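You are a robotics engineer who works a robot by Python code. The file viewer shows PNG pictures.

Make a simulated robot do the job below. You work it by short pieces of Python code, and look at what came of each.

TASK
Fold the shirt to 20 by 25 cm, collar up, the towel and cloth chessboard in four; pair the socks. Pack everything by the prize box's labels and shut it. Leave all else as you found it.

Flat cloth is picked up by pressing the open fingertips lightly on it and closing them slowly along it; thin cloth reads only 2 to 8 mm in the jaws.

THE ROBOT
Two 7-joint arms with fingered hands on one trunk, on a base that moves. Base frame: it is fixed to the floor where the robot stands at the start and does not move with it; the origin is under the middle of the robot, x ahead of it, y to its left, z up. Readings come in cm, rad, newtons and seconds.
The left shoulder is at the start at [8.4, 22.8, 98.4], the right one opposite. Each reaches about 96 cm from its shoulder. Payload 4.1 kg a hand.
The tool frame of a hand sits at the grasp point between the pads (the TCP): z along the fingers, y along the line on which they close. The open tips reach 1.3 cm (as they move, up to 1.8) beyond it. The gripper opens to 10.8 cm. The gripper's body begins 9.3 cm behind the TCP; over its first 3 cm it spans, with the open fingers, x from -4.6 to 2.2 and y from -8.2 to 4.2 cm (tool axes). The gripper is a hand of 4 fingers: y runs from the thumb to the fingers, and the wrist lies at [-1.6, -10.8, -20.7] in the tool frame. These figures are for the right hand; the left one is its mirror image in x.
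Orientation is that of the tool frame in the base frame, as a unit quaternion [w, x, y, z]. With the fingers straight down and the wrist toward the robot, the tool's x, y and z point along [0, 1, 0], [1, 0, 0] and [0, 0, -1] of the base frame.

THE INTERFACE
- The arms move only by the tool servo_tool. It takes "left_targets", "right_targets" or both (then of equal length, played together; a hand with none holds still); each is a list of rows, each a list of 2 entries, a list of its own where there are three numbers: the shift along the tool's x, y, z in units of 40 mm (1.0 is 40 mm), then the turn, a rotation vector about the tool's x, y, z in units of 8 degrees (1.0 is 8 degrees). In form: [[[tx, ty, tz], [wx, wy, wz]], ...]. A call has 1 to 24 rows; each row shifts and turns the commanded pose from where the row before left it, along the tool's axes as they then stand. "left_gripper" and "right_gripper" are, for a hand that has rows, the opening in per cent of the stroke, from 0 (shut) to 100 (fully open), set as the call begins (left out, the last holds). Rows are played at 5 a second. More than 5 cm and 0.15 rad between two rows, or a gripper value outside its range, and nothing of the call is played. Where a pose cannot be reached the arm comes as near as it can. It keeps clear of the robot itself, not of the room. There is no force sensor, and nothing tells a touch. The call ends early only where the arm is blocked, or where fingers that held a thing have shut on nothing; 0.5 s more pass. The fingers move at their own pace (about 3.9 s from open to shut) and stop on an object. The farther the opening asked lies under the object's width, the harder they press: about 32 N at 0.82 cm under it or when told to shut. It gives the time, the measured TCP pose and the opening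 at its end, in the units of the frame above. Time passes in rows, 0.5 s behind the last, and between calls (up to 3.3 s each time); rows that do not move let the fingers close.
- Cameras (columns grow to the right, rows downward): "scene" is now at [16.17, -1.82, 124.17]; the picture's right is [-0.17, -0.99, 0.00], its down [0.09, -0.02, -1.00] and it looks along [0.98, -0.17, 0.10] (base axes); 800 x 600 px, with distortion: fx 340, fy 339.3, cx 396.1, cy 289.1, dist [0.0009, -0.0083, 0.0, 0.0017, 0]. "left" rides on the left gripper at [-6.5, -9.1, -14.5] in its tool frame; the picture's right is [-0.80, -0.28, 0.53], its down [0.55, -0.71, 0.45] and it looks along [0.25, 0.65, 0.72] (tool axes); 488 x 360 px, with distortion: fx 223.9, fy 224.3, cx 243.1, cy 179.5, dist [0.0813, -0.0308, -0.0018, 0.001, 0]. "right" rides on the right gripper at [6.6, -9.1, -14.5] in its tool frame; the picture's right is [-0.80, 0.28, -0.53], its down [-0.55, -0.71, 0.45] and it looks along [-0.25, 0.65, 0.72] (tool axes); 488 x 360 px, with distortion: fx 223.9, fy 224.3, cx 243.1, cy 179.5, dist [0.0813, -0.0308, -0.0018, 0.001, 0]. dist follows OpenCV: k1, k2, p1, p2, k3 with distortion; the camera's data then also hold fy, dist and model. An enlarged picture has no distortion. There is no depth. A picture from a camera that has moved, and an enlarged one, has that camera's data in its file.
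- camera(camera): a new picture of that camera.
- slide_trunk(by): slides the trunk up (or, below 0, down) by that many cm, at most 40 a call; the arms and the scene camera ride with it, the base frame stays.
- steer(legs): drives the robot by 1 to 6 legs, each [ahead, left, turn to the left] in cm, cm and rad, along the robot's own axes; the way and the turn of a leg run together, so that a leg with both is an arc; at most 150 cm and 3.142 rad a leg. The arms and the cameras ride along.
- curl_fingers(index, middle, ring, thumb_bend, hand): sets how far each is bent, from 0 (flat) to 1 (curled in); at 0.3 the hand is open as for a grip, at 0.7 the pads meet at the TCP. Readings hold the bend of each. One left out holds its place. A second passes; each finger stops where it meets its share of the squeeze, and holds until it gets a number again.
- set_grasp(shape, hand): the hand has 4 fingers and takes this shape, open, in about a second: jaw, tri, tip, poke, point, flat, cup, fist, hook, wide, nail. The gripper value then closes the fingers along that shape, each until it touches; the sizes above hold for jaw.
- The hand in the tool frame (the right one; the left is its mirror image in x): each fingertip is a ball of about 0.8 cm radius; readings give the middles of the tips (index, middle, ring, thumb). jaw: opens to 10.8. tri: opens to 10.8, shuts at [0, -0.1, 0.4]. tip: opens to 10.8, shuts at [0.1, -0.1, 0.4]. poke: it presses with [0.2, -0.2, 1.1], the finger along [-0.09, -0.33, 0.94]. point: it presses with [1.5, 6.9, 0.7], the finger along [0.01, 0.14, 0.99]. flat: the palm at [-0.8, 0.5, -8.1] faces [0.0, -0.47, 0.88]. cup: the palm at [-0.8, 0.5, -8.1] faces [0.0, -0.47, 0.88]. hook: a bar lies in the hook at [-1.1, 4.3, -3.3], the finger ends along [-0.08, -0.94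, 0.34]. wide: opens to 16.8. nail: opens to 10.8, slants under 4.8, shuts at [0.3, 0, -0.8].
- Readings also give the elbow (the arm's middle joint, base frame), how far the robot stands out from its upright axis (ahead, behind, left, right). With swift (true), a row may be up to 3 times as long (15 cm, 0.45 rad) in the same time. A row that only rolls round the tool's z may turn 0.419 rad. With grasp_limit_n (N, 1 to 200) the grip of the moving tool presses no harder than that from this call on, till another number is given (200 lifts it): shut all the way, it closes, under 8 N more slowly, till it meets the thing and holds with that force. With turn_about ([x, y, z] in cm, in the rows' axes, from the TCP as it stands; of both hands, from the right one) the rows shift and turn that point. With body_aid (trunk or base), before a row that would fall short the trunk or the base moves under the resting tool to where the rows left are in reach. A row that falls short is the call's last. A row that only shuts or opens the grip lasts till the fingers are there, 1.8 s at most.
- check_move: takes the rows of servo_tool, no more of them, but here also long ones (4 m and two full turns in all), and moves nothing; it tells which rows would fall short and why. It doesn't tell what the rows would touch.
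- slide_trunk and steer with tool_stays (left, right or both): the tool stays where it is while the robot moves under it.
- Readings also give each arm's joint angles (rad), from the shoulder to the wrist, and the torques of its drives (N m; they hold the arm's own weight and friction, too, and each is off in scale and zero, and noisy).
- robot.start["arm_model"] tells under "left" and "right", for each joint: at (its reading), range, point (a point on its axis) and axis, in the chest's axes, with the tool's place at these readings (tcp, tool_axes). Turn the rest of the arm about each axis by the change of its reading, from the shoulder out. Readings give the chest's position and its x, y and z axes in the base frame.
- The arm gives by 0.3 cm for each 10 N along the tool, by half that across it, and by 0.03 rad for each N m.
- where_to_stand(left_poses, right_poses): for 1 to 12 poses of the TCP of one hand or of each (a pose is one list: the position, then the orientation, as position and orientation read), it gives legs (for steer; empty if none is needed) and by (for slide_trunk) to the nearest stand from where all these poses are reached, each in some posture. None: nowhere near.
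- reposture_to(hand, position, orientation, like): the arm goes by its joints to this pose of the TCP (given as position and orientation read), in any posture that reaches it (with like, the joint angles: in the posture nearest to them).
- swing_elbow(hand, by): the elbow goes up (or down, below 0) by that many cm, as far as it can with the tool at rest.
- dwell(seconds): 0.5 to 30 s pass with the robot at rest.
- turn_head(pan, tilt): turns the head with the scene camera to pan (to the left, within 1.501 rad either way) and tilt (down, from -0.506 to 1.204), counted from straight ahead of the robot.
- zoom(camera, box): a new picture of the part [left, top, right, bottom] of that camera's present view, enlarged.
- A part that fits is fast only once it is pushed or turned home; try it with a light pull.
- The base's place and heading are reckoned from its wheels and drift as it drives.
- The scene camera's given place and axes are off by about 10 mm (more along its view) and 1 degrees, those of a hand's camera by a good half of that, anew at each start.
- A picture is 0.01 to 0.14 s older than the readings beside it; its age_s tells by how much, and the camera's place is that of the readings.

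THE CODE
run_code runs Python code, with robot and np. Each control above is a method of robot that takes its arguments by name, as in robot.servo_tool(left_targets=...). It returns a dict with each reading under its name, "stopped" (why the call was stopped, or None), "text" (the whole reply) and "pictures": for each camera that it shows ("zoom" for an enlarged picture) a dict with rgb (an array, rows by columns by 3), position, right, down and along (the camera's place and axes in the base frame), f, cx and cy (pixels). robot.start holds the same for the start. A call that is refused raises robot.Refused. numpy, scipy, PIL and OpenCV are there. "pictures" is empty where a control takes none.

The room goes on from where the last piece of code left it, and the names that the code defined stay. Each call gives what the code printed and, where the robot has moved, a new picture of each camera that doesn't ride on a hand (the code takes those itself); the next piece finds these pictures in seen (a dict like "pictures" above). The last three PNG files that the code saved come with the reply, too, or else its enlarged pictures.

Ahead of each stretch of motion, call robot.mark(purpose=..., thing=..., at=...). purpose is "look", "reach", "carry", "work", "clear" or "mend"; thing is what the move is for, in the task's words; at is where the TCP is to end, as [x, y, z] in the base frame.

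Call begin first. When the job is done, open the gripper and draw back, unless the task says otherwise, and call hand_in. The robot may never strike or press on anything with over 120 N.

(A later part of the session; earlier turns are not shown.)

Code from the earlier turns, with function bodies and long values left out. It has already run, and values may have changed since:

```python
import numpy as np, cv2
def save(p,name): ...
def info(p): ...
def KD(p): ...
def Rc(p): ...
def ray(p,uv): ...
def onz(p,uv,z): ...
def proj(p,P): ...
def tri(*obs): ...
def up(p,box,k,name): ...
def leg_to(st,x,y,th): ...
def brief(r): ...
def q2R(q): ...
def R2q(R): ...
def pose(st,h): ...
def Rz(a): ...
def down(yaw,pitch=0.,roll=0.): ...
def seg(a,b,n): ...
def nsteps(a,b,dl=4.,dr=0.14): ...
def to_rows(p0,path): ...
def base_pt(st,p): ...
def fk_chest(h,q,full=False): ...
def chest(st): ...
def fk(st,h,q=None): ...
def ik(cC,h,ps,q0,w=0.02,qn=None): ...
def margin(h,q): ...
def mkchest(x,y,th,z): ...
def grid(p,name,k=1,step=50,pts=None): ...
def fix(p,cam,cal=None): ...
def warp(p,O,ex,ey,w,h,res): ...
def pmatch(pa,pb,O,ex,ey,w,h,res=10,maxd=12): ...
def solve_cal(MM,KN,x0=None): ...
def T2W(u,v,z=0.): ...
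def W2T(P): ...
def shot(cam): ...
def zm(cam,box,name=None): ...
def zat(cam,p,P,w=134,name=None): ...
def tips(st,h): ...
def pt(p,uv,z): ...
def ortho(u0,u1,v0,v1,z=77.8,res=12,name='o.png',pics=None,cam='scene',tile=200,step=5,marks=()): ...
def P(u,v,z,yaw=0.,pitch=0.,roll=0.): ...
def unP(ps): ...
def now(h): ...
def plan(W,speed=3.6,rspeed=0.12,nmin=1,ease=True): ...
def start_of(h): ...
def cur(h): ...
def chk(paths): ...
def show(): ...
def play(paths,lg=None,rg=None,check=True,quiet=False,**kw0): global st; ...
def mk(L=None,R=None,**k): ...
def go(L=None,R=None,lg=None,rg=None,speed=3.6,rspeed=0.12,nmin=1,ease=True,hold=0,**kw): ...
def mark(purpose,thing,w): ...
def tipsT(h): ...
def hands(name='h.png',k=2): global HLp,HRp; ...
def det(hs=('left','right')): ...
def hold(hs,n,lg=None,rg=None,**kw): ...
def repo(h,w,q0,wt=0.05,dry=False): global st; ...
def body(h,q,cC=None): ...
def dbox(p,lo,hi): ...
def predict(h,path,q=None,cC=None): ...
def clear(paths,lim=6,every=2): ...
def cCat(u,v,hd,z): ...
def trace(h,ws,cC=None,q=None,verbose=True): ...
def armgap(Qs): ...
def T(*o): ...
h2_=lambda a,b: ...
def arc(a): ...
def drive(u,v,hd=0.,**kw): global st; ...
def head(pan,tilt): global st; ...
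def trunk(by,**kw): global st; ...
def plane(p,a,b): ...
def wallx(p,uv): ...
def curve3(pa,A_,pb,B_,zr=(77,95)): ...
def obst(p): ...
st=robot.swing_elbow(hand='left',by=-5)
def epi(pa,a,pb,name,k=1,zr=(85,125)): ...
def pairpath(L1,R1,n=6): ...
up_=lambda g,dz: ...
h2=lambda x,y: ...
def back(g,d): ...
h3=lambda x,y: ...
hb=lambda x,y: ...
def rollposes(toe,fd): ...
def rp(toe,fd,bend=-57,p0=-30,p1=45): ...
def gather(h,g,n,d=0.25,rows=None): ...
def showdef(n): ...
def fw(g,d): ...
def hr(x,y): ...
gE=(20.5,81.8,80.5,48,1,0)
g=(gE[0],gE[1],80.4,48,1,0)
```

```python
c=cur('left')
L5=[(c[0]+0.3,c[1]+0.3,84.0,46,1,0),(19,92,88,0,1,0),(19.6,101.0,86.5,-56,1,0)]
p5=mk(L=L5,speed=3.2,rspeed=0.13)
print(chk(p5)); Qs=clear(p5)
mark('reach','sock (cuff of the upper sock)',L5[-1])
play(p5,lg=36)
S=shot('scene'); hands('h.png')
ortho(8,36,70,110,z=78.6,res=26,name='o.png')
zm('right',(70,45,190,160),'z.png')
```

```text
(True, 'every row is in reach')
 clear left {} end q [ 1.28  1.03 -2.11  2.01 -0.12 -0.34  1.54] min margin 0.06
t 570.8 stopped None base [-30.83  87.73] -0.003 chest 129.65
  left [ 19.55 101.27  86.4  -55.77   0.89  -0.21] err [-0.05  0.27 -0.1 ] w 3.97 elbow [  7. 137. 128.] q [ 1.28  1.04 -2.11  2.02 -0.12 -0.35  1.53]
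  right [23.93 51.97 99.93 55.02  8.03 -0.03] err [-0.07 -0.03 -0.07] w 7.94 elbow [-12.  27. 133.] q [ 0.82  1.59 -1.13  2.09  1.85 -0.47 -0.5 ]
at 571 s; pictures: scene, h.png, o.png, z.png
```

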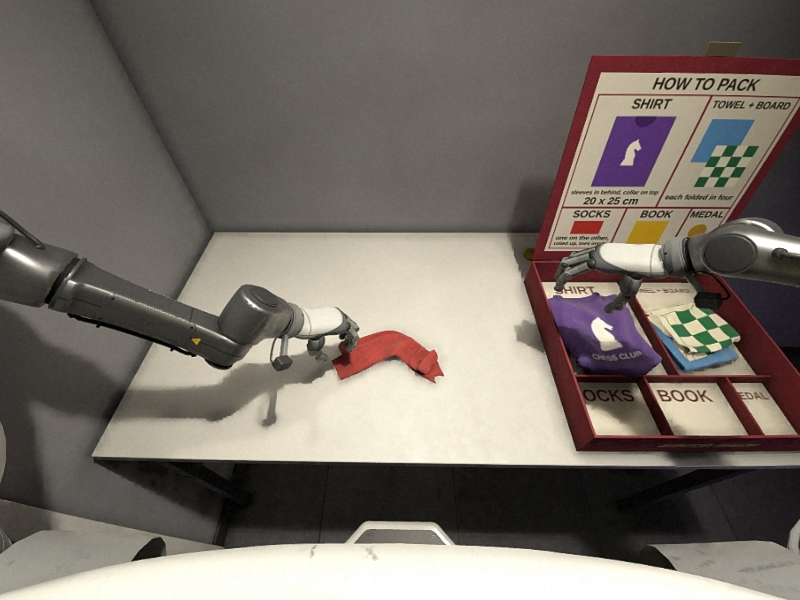

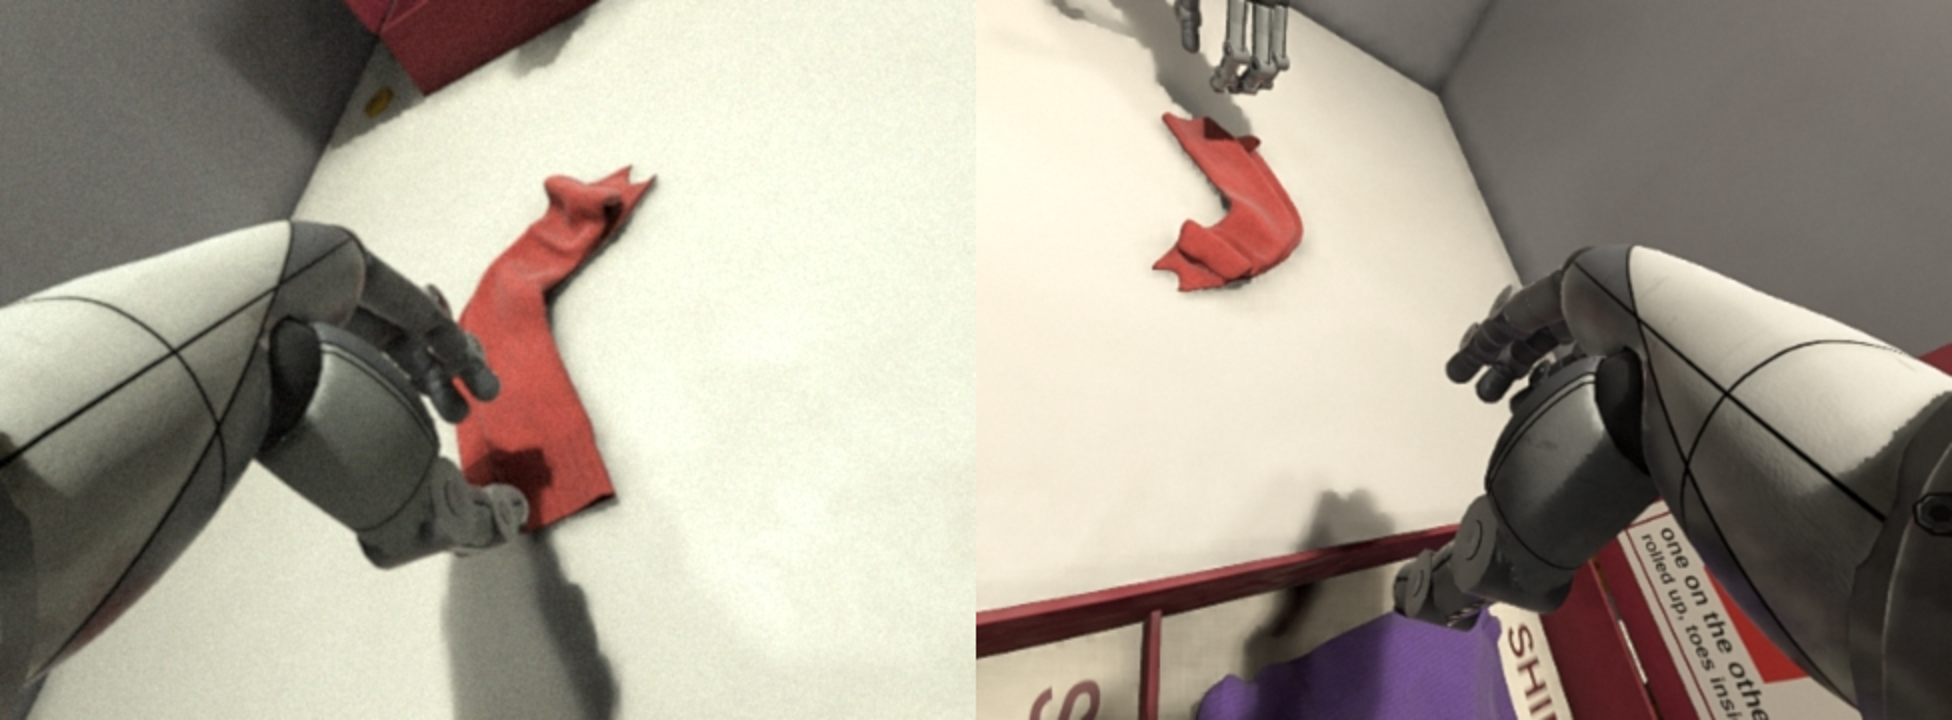

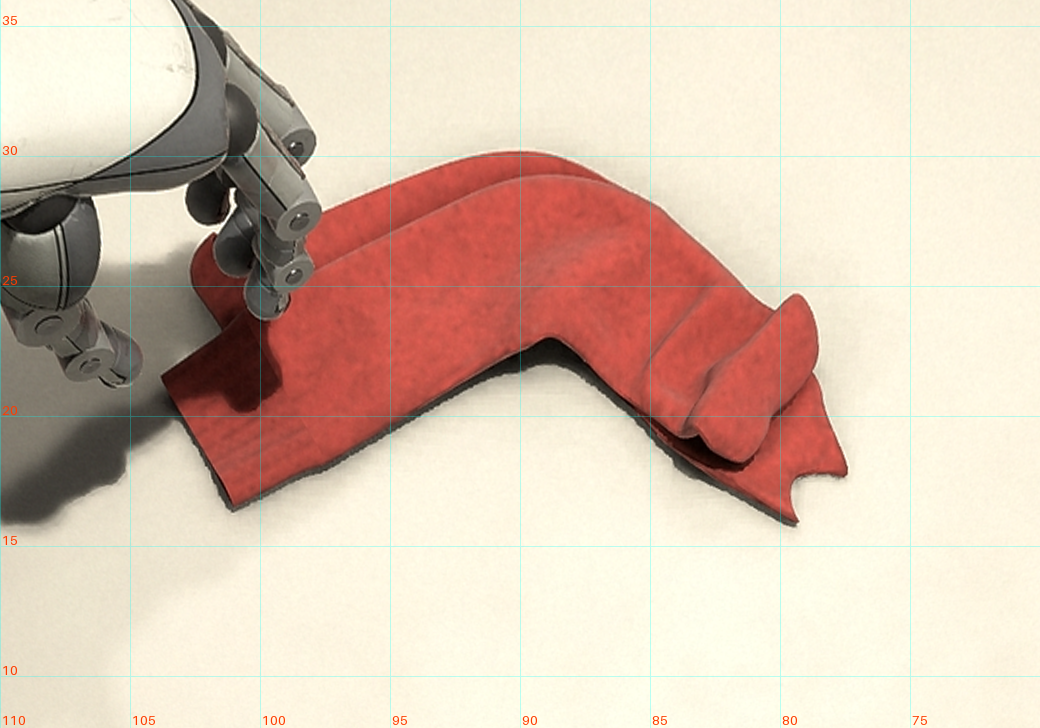

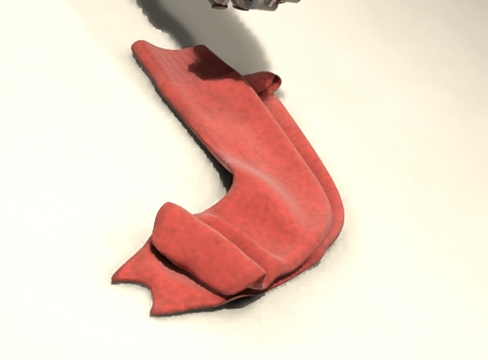

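```python
a=zm('right',(105,50,155,87),'z.png')
b=zm('left',(255,72,340,135),'z2.png')
c_=zat('scene',S,T2W(23,101,78.5),60,'z3.png')
```

```text
at 571 s; pictures: z.png, z2.png, z3.png
```

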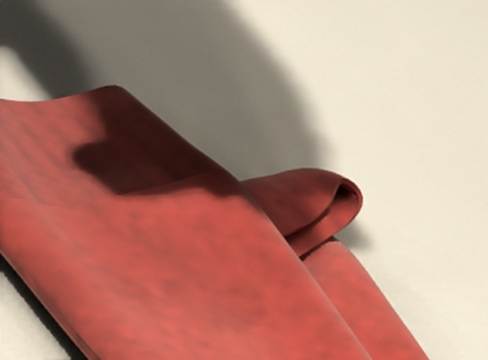

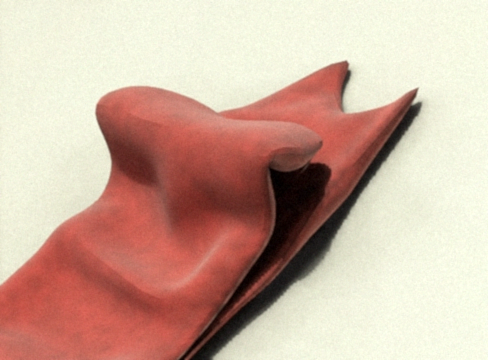

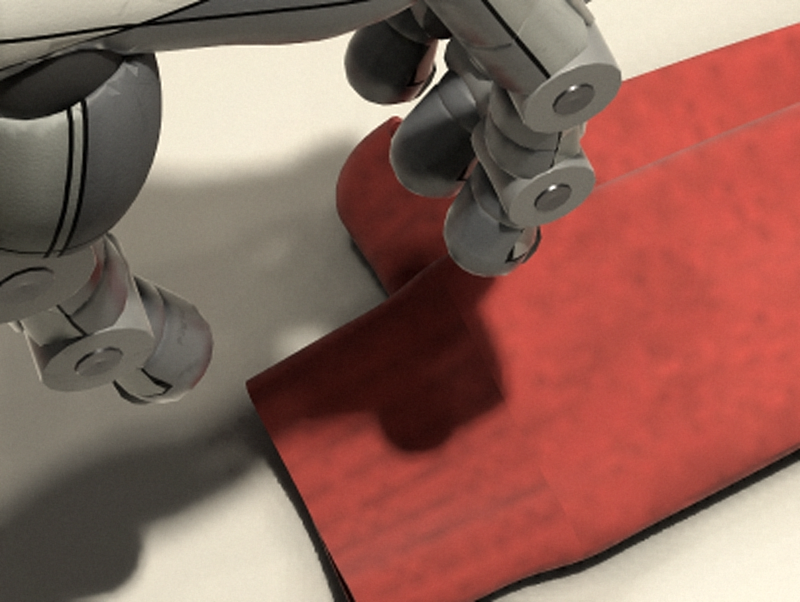

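```python
hd=-61; d=np.array([np.cos(np.radians(hd)),np.sin(np.radians(hd))]); nl=np.array([-d[1],d[0]])
c0=np.array([19.0,102.45])+3.3*d-1.2*nl
gC=(c0[0],c0[1],79.2,hd,1,5); print(gC)
mark('mend','sock (cuff of the upper sock)',gC)
go(L=[up_(gC,2.5),gC],lg=30,speed=1.8,quiet=True)
gather('left',gC,5)
c=cur('left')
go(L=[(c[0]+0.3,c[1]-0.8,81.5,hd,1,5),(c[0]+0.8,c[1]-1.8,85.0,hd,1,3)],speed=1.6)
S=shot('scene'); hands('h.png')
ortho(8,36,70,110,z=78.6,res=26,name='o.png')
zm('right',(80,40,170,107),'z.png')
```

```text
(np.float64(19.550328098245636), np.float64(98.9819834221444), 79.2, -61, 1, 5)
[ 18.96 100.22  79.39 -60.83   1.16   5.03] 0.42 [0.68, 0.7, 0.7, 0.71]
t 576.9 stopped None base [-30.83  87.73] -0.003 chest 129.59
  left [ 19.77  98.41  84.97 -60.83   0.9    2.98] err [ 0.02  0.14 -0.03] w 0.23 elbow [  9. 134. 127.] q [ 1.28  0.95 -2.12  1.99 -0.13 -0.38  1.49]
  right [23.93 51.95 99.92 55.02  8.03 -0.03] err [-0.07 -0.05 -0.08] w 7.94 elbow [-12.  27. 133.] q [ 0.82  1.59 -1.13  2.09  1.85 -0.47 -0.5 ]
at 580 s; pictures: scene, h.png, o.png, z.png
```

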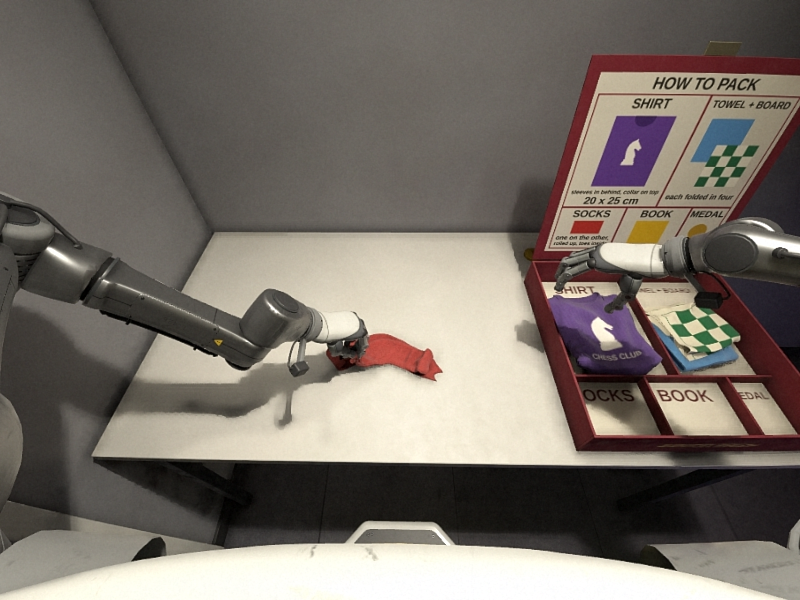

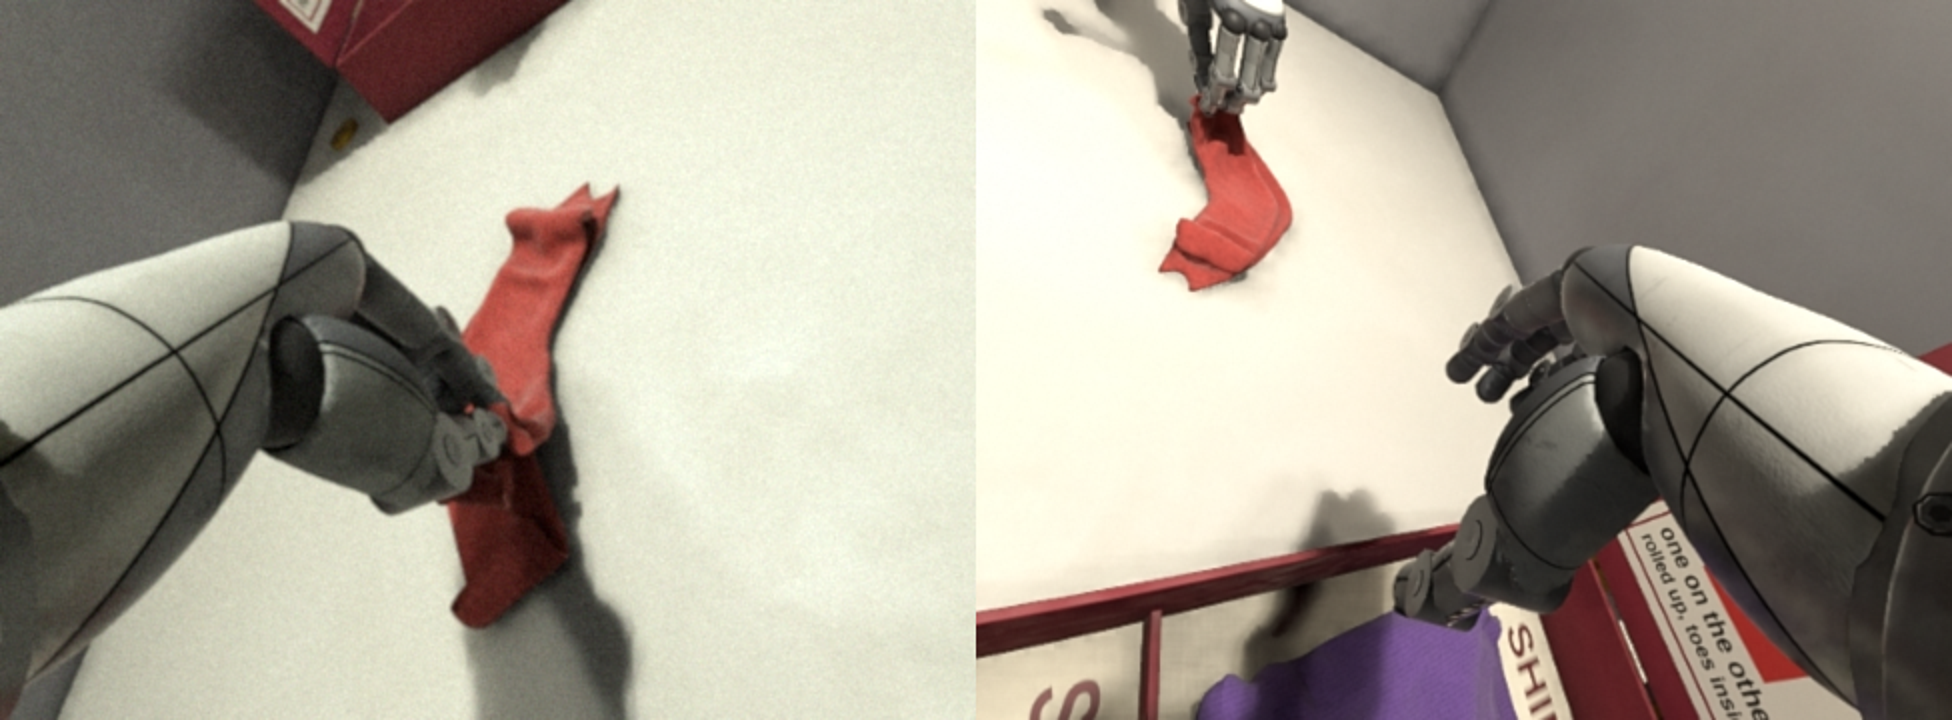

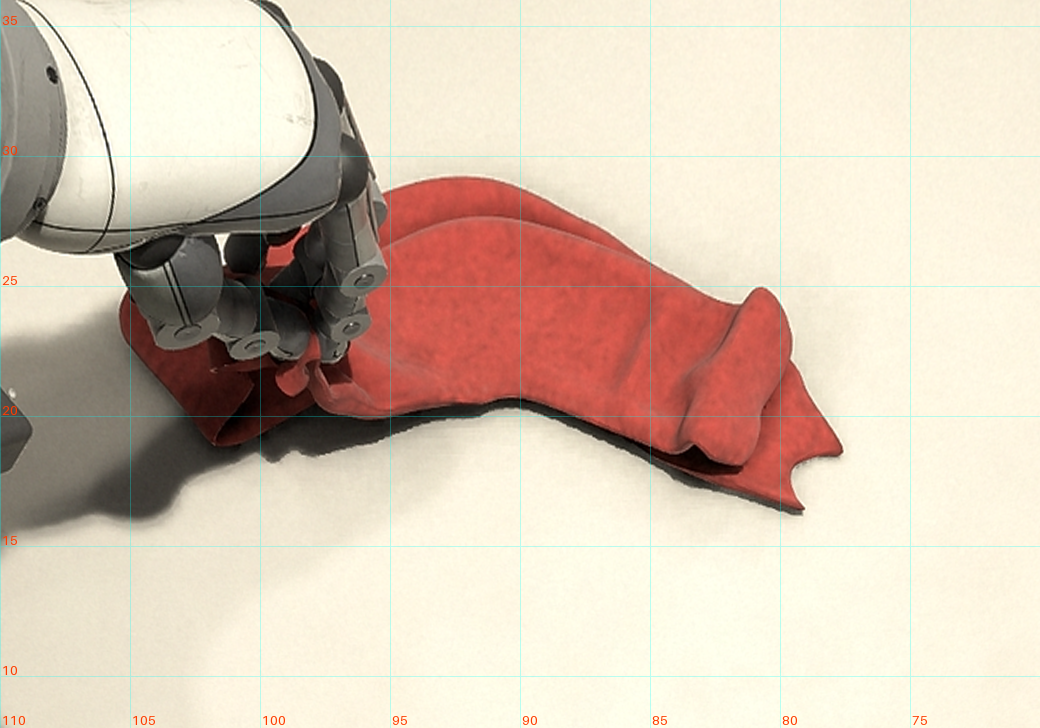

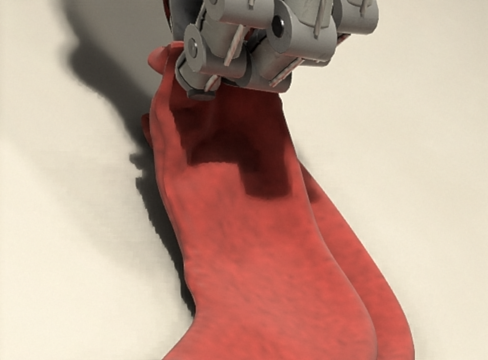

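```python
a=zm('left',(195,215,315,325),'z.png')
c_=zat('scene',S,T2W(22,102,78.5),60,'z3.png')
ortho(12,32,92,112,z=78.6,res=35,name='o.png',pics=[a],step=2)
```

```text
at 584 s; pictures: z.png, z3.png, o.png
```

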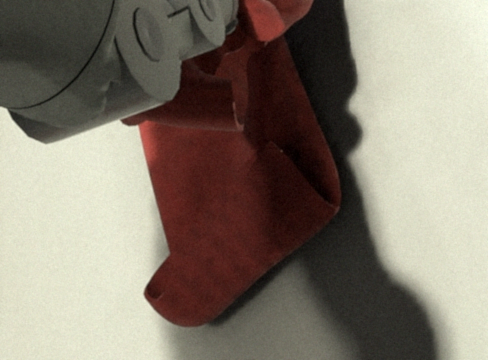

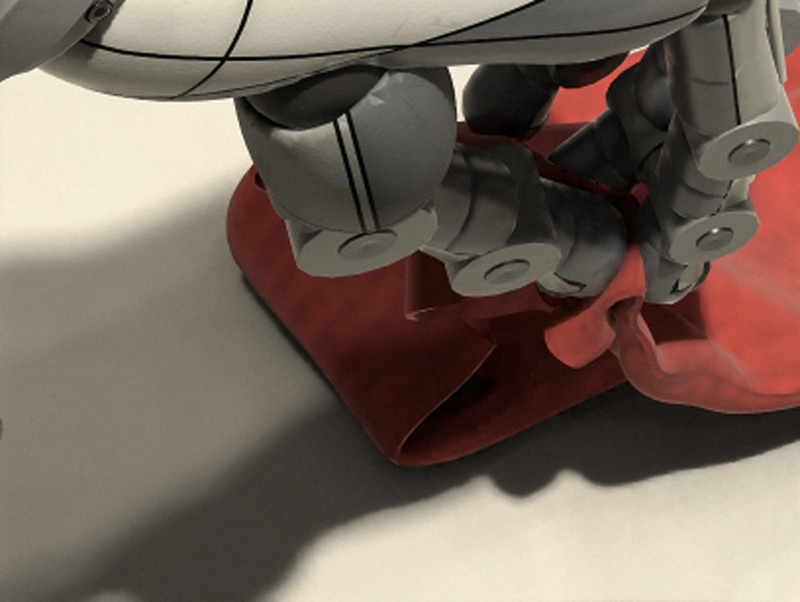

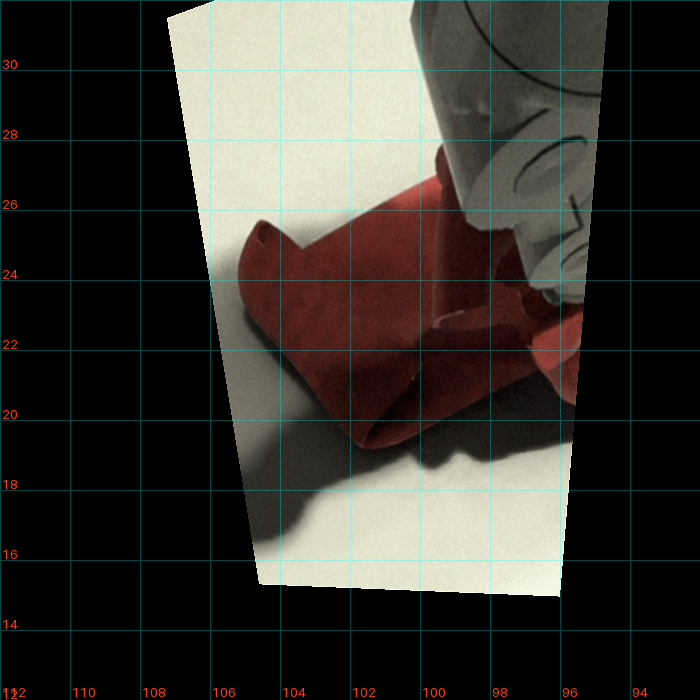

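```python
gD=(22.5,99.0,80.55,-65,0,0)
go(L=[(21.6,98.0,84.0,-63,0,2),(22.5,98.4,82.0,-65,0,0),gD],speed=1.2)
S=shot('scene'); hands('h.png')
ortho(8,36,70,110,z=78.8,res=26,name='o.png')
a=zm('left',(195,195,315,305),'z.png')
```

```text
t 586.2 stopped None base [-30.83  87.73] -0.003 chest 129.6
  left [ 22.52  99.12  80.49 -64.65  -0.     0.  ] err [ 0.02  0.12 -0.06] w 0.23 elbow [  9. 133. 124.] q [ 1.21  0.89 -2.08  1.76 -0.1  -0.16  1.42]
  right [23.92 51.95 99.92 54.92  8.07 -0.13] err [-0.08 -0.05 -0.08] w 7.94 elbow [-12.  27. 133.] q [ 0.82  1.59 -1.13  2.09  1.85 -0.47 -0.5 ]
at 588 s; pictures: scene, h.png, o.png, z.png
```

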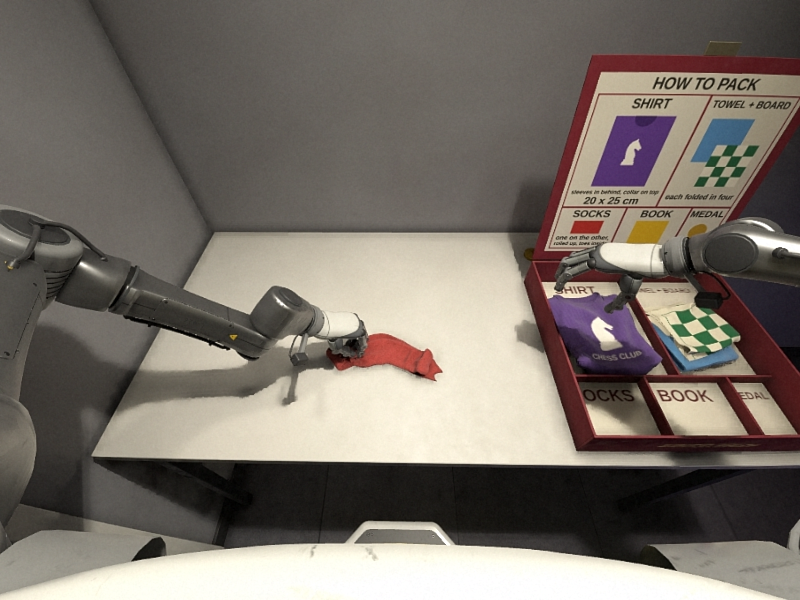

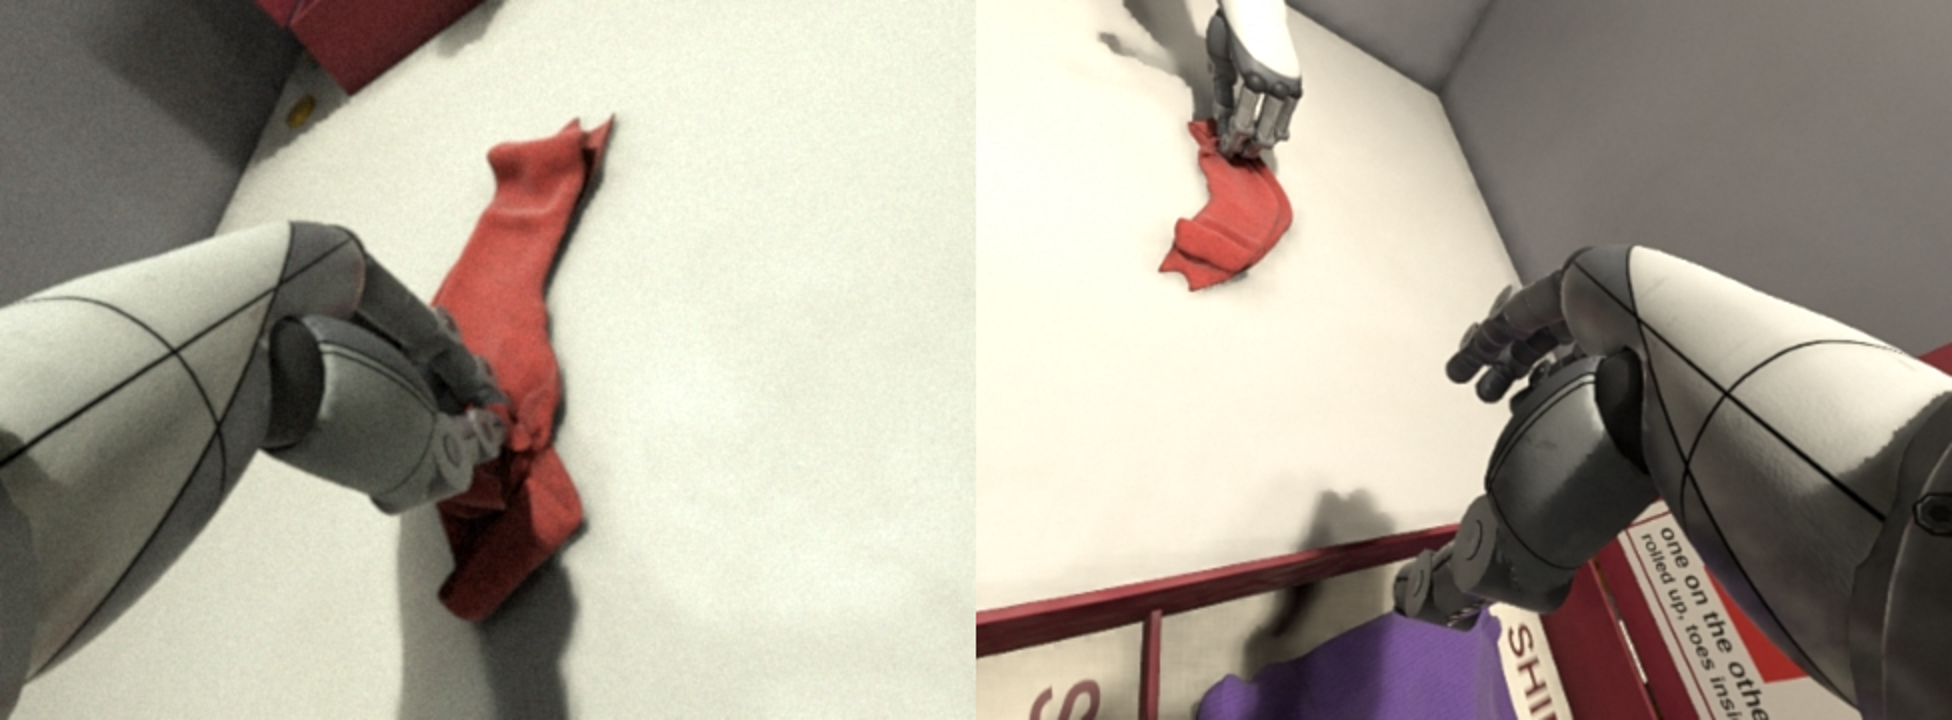

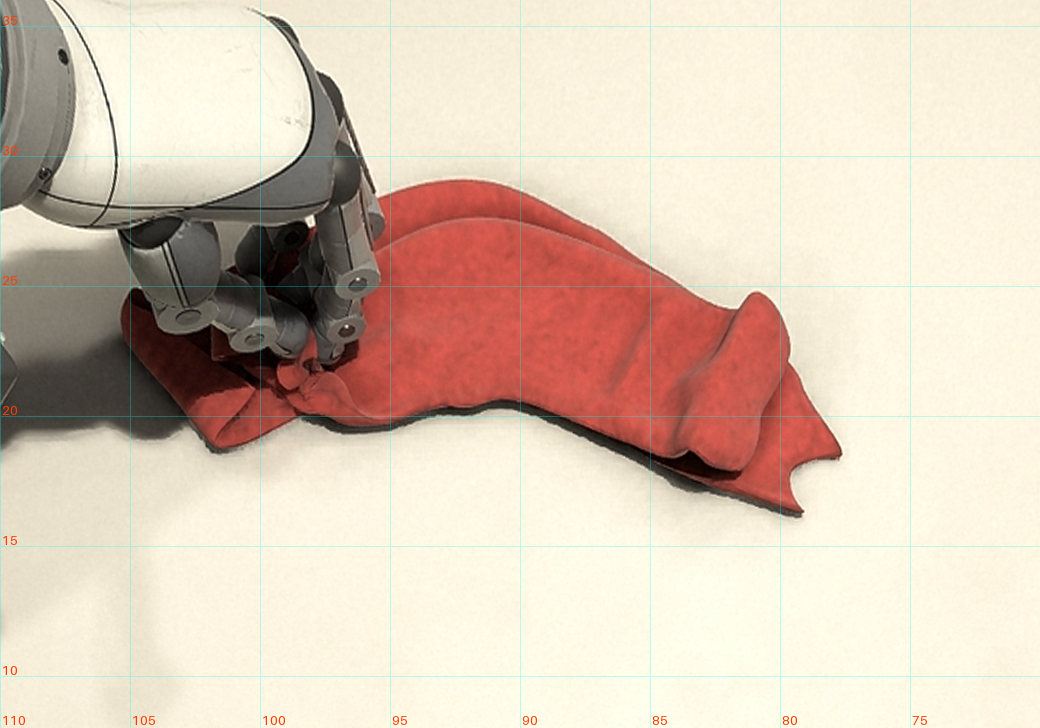

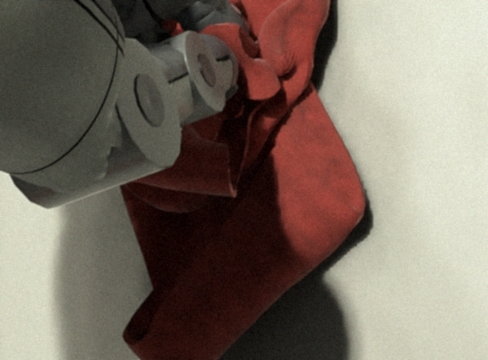

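```python
g=(22.5,99.0,80.1,-65,0,0)
go(L=[g],speed=0.5,quiet=True)
play({'left':[P(*back(g,d)) for d in (0.1,0.4,0.8,1.2,1.6,2.0,2.4,2.8,3.2,3.5,3.6)]},lg=68)
S=shot('scene'); hands('h.png')
ortho(8,36,70,110,z=78.8,res=26,name='o.png')
a=zm('left',(195,165,335,305),'z.png')
```

```text
t 592.2 stopped None base [-30.83  87.73] -0.003 chest 129.59
  left [ 20.99 102.44  79.97 -64.76   0.11  -0.02] err [ 0.01  0.18 -0.13] w 4.33 elbow [  7. 136. 123.] q [ 1.15  0.96 -2.05  1.79 -0.14 -0.14  1.38]
  right [23.94 51.96 99.92 55.02  8.03 -0.03] err [-0.06 -0.04 -0.08] w 7.94 elbow [-12.  27. 133.] q [ 0.82  1.59 -1.13  2.09  1.85 -0.47 -0.5 ]
at 592 s; pictures: scene, h.png, o.png, z.png
```

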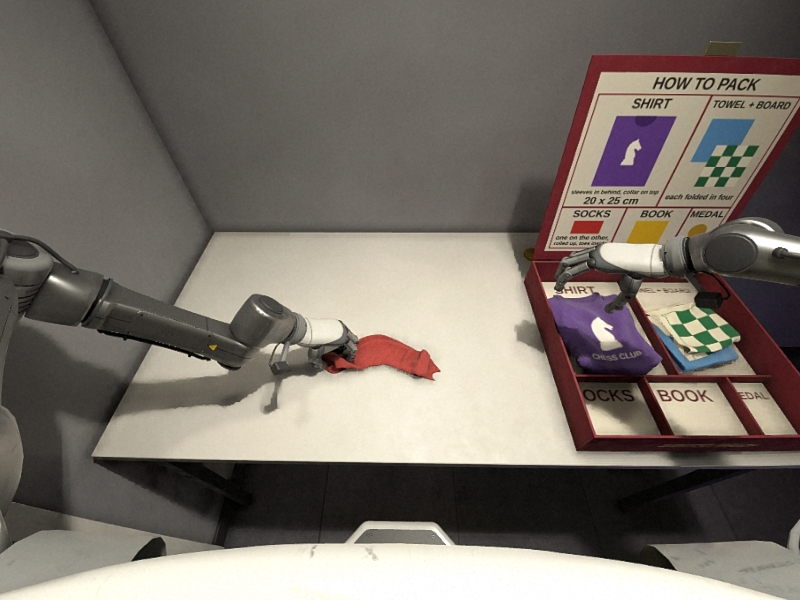

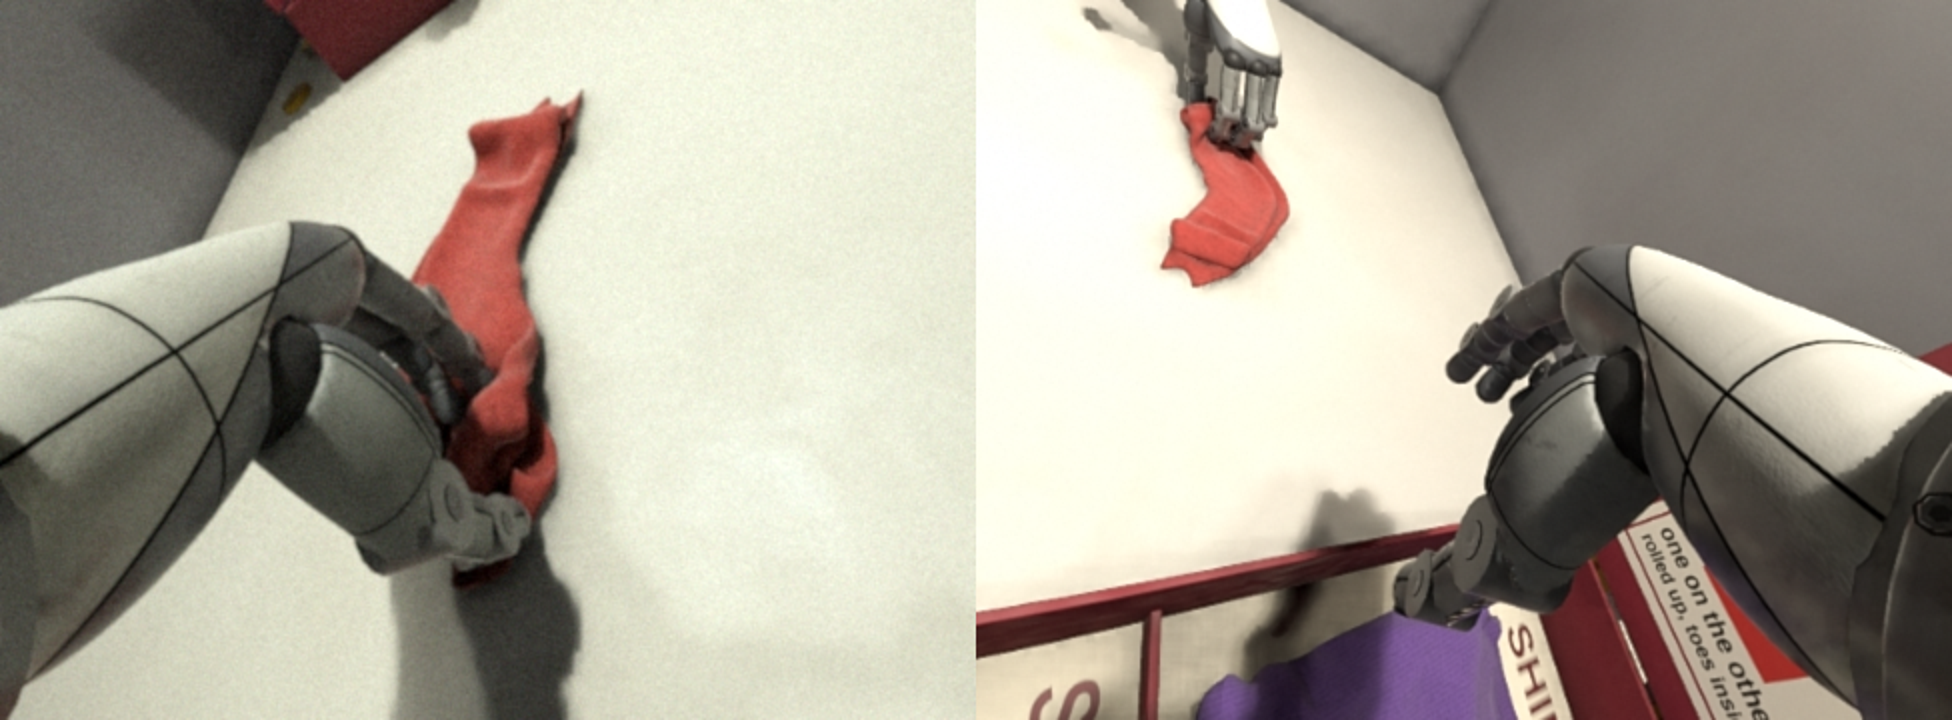

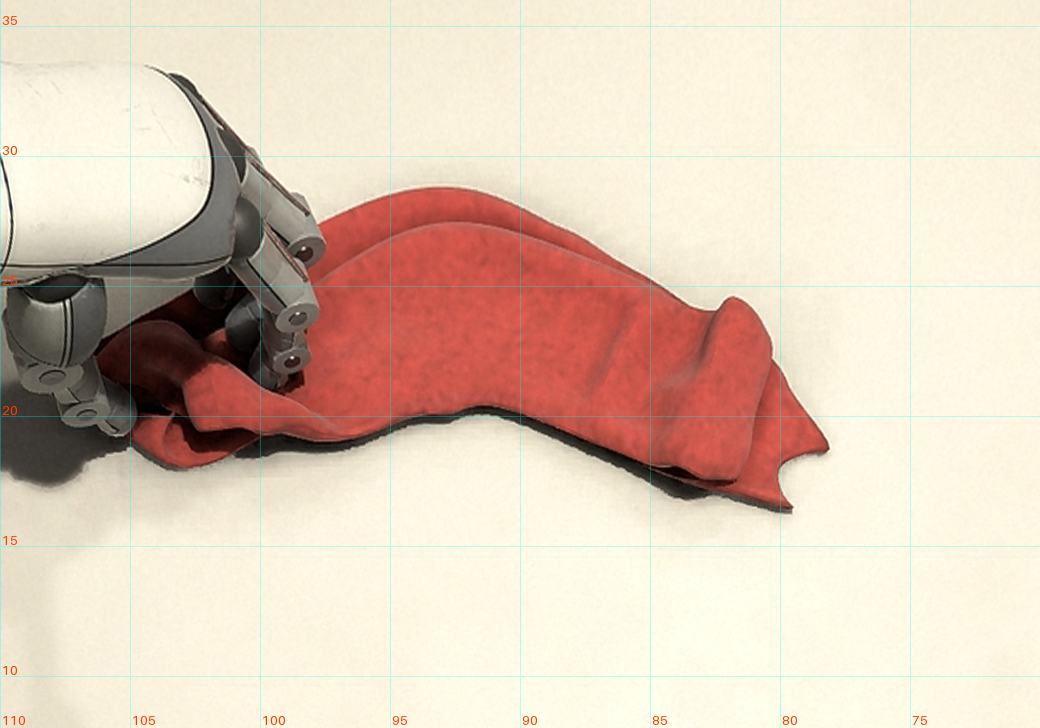

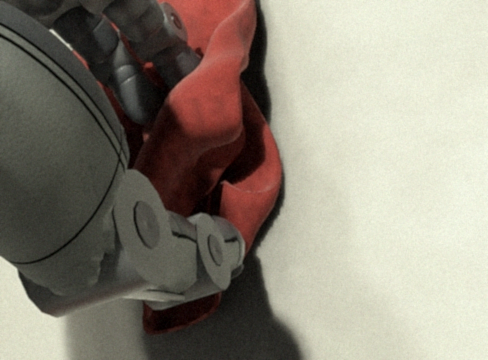

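```python
print(tipsT('left'),st['left_bend'])
c_=zat('scene',S,T2W(21,103,79),60,'z3.png')
a=zm('left',(215,185,295,300),'z.png')
```

```text
[[ 21.53  99.52  79.65]
 [ 23.01 100.43  79.58]
 [ 24.36 101.55  79.99]
 [ 19.88 105.43  79.68]] [0.55, 0.56, 0.6, 0.54]
at 592 s; pictures: z3.png, z.png
```

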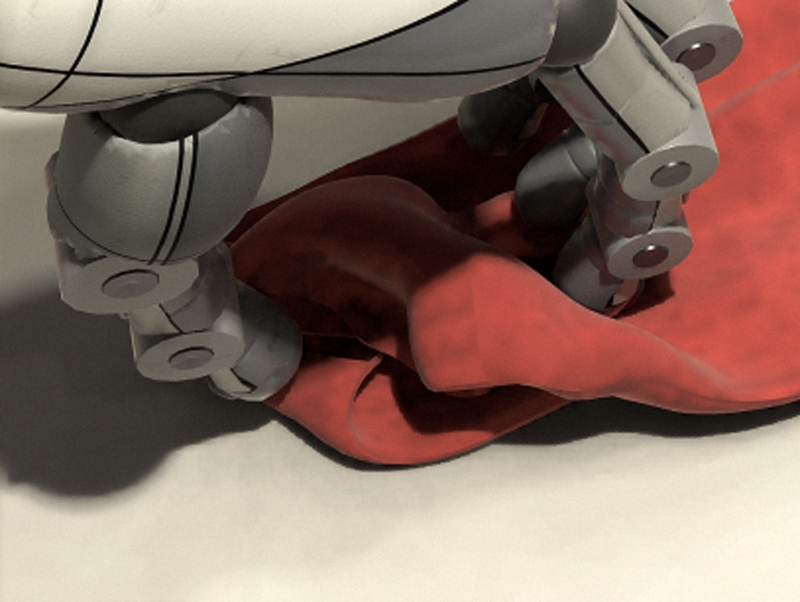

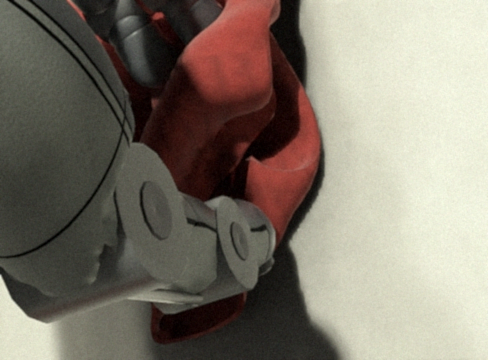

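```python
c=cur('left')
go(L=[(c[0],c[1],79.85,-65,4,0)],speed=0.4,quiet=True)
st=robot.curl_fingers(hand='left',thumb_bend=0.28)
print(st['left_bend'],tipsT('left'))
S=shot('scene')
c_=zat('scene',S,T2W(21,104,79),60,'z3.png')
a=zm('left',(205,185,315,320),'z.png')
```

```text
[0.57, 0.58, 0.61, 0.32] [[ 21.31  99.79  79.47]
 [ 22.86 100.59  79.52]
 [ 24.29 101.8   79.88]
 [ 18.99 108.56  79.11]]
at 594 s; pictures: scene, z3.png, z.png
```

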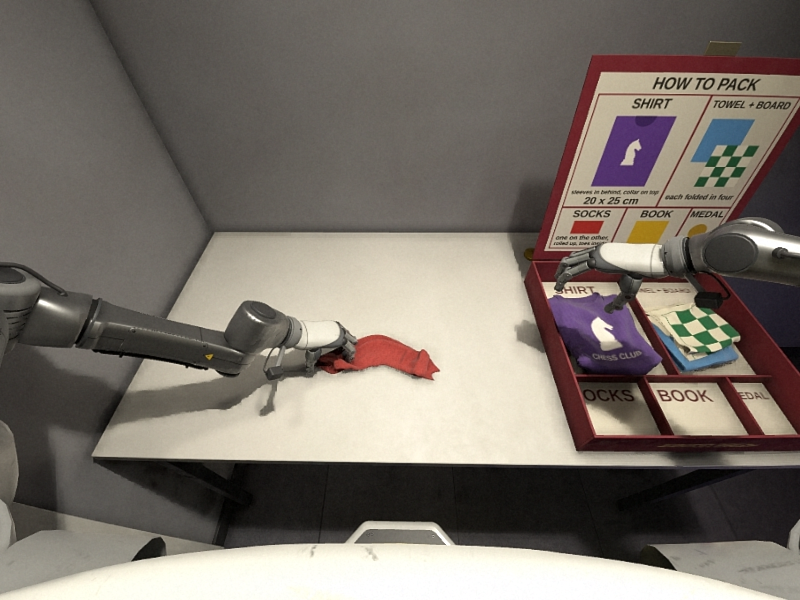

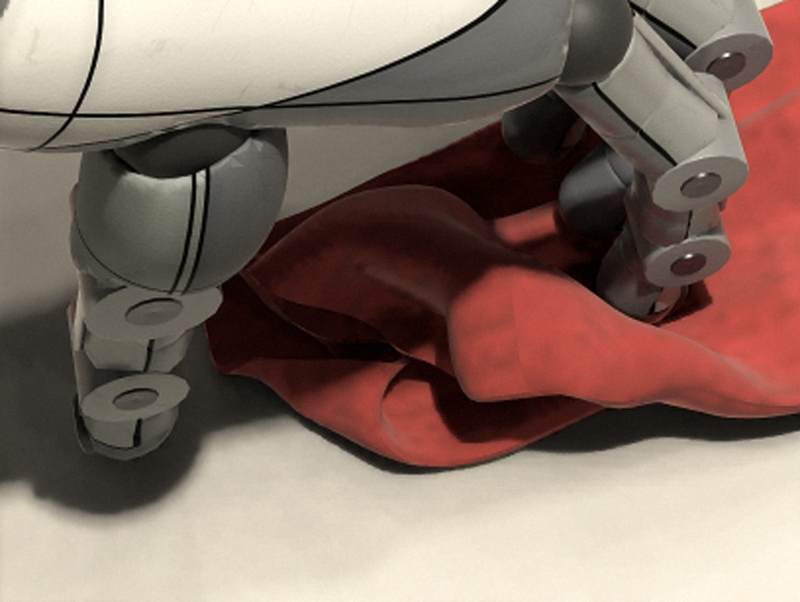

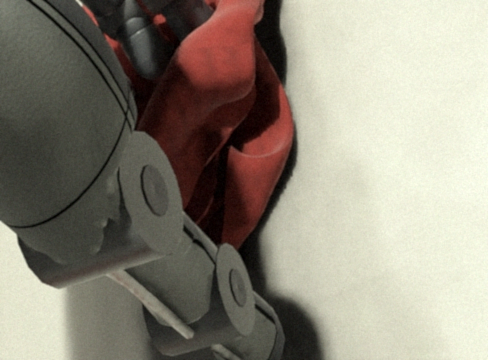

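```python
def dirv(a): return np.array([np.cos(np.radians(a)),np.sin(np.radians(a))])
c=cur('left')
f=66; t0=np.array([17.9,80.1])+ (0.7+3.3)*dirv(f)+0.1*dirv(f+90)
gT=(t0[0],t0[1],79.35,f,4,0); print(gT)
L6=[(c[0]+0.1,c[1]-0.3,83.5,-65,4,0),(16,108,89,-60,10,0),(12,110,90,-60,14,0)]
R6=[(22,66,95,60,6,0),(gT[0],gT[1]-2,88,f,4,0),up_(gT,5.0)]
p=mk(L=L6,R=R6,speed=3.4)
print(chk(p)); Qs=clear(p); armgap(Qs)
```

```text
(np.float64(19.435592026538938), np.float64(83.79485549487798), 79.35, 66, 4, 0)
(True, 'every row is in reach')
 clear left {('upper', 'leftwall'): (-2.2, 10), ('fore', 'leftwall'): (0.6, 10)} end q [ 0.59  1.42 -1.47  2.14 -0.39 -0.04  1.32] min margin 0.37
 clear right {} end q [ 0.66  0.76 -1.24  2.04  0.67 -0.78  0.29] min margin 0.29
 arm gap (21.7, 'palm', 'palm', 4)
at 594 s; pictures: scene
```

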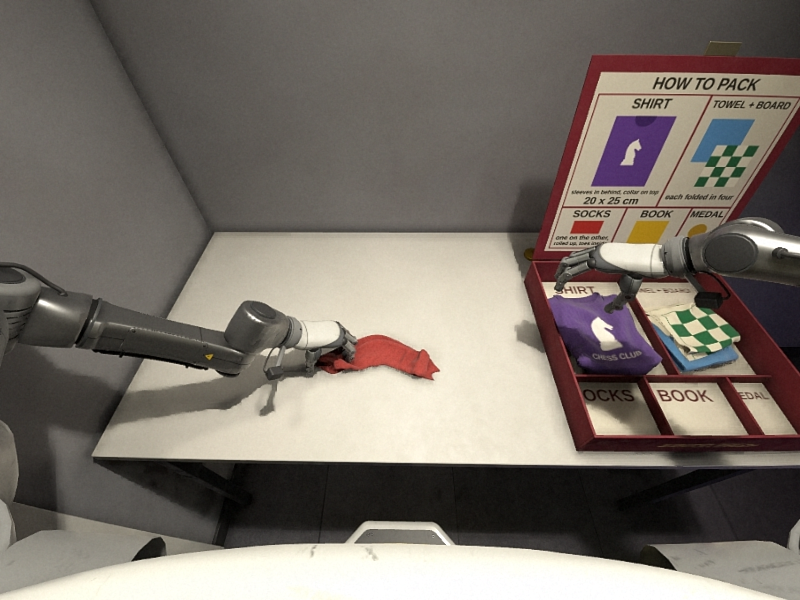

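```python
for end in [(28,110,90,-65,8,0),(24,110,90,-50,8,0),(22,110,90,-40,8,0),(26,112,91,-55,5,10),(16,104,90,-45,10,0)]:
    L6=[(c[0]+0.1,c[1]-0.3,83.5,-65,4,0),end]
    p=mk(L=L6,R=R6,speed=3.4); print(end,chk(p)); Qs=clear(p); armgap(Qs)
```

```text
Traceback (most recent call last):
  File "code221", line 3, in <module>
    p=mk(L=L6,R=R6,speed=3.4); print(end,chk(p)); Qs=clear(p); armgap(Qs)
ValueError: The length of `y` along `axis`=0 doesn't match the length of `x`
at 594 s; pictures: none, as the robot has not moved
```

```python
for end in [(28,110,90,-65,8,0),(24,110,90,-50,8,0),(22,110,90,-40,8,0),(26,112,91,-55,5,10),(16,104,90,-45,10,0)]:
    a0=(c[0]+0.1,c[1]-0.3,84.0,-65,4,0)
    L6=[a0,tuple(0.25*np.array(a0)+0.75*np.array(end)),end]
    p=mk(L=L6,R=R6,speed=3.4); print(end,chk(p)); Qs=clear(p); armgap(Qs)
```

```text
(28, 110, 90, -65, 8, 0) (True, 'every row is in reach')
 clear left {('upper', 'leftwall'): (4.8, 10)} end q [ 1.19  1.18 -1.92  1.71 -0.11  0.22  1.32] min margin 0.57
 clear right {} end q [ 0.66  0.76 -1.24  2.04  0.67 -0.78  0.29] min margin 0.29
 arm gap (21.8, 'palm', 'palm', 4)
(24, 110, 90, -50, 8, 0) (True, 'every row is in reach')
 clear left {('upper', 'leftwall'): (2.2, 10), ('fore', 'leftwall'): (4.9, 10)} end q [ 1.08  1.27 -1.84  1.95 -0.15 -0.14  1.46] min margin 0.56
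 clear right {} end q [ 0.66  0.76 -1.24  2.04  0.67 -0.78  0.29] min margin 0.29
 arm gap (21.3, 'palm', 'palm', 4)
(22, 110, 90, -40, 8, 0) (True, 'every row is in reach')
 clear left {('upper', 'leftwall'): (1.4, 10), ('fore', 'leftwall'): (4.6, 10)} end q [ 1.02  1.3  -1.82  2.07 -0.19 -0.37  1.57] min margin 0.44
 clear right {} end q [ 0.66  0.76 -1.24  2.04  0.67 -0.78  0.29] min margin 0.29
 arm gap (21.2, 'palm', 'palm', 4)
(26, 112, 91, -55, 5, 10) (True, 'every row is in reach')
 clear left {('upper', 'leftwall'): (3.0, 10), ('fore', 'leftwall'): (5.6, 10)} end q [ 1.22  1.27 -1.98  1.95 -0.19 -0.21  1.39] min margin 0.56
 clear right {} end q [ 0.66  0.76 -1.24  2.04  0.67 -0.78  0.29] min margin 0.29
 arm gap (21.8, 'palm', 'palm', 4)
(16, 104, 90, -45, 10, 0) (True, 'every row is in reach')
 clear left {('upper', 'leftwall'): (2.2, 10)} end q [ 0.97  1.24 -1.84  2.22 -0.3  -0.52  1.57] min margin 0.3
 clear right {} end q [ 0.66  0.76 -1.24  2.04  0.67 -0.78  0.29] min margin 0.29
 arm gap (16.4, 'palm', 'palm', 5)
at 594 s; pictures: scene
```

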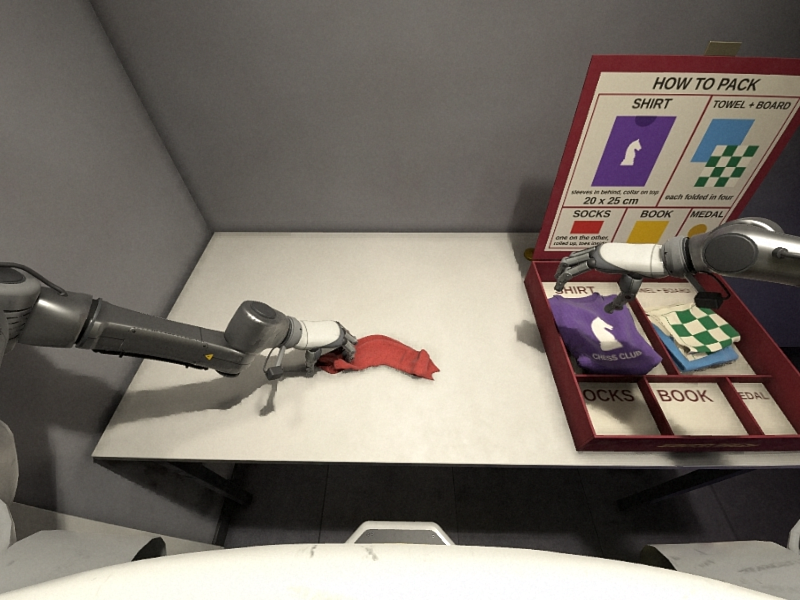

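```python
end=(29,110,90,-68,8,0)
L6=[a0,tuple(0.25*np.array(a0)+0.75*np.array(end)),end]
p=mk(L=L6,R=R6,speed=3.4)
mark('reach','socks (toes, to roll them up)',R6[-1])
play(p,rg=45)
S=shot('scene'); hands('h.png')
ortho(8,36,70,112,z=78.8,res=25,name='o.png')
zm('right',(140,100,330,300),'z.png')
```

```text
t 597.9 stopped None base [-30.83  87.73] -0.003 chest 129.51
  left [ 29.02 110.19  89.83 -67.97   8.1    0.06] err [ 0.02  0.19 -0.17] w 7.54 elbow [  3. 140. 128.] q [ 1.19  1.17 -1.9   1.65 -0.16  0.29  1.34]
  right [19.48 83.8  84.25 65.81  3.98 -0.16] err [ 0.05  0.01 -0.1 ] w 4.83 elbow [  1.  41. 109.] q [ 0.69  0.78 -1.29  2.05  0.64 -0.75  0.34]
at 598 s; pictures: scene, h.png, o.png, z.png
```

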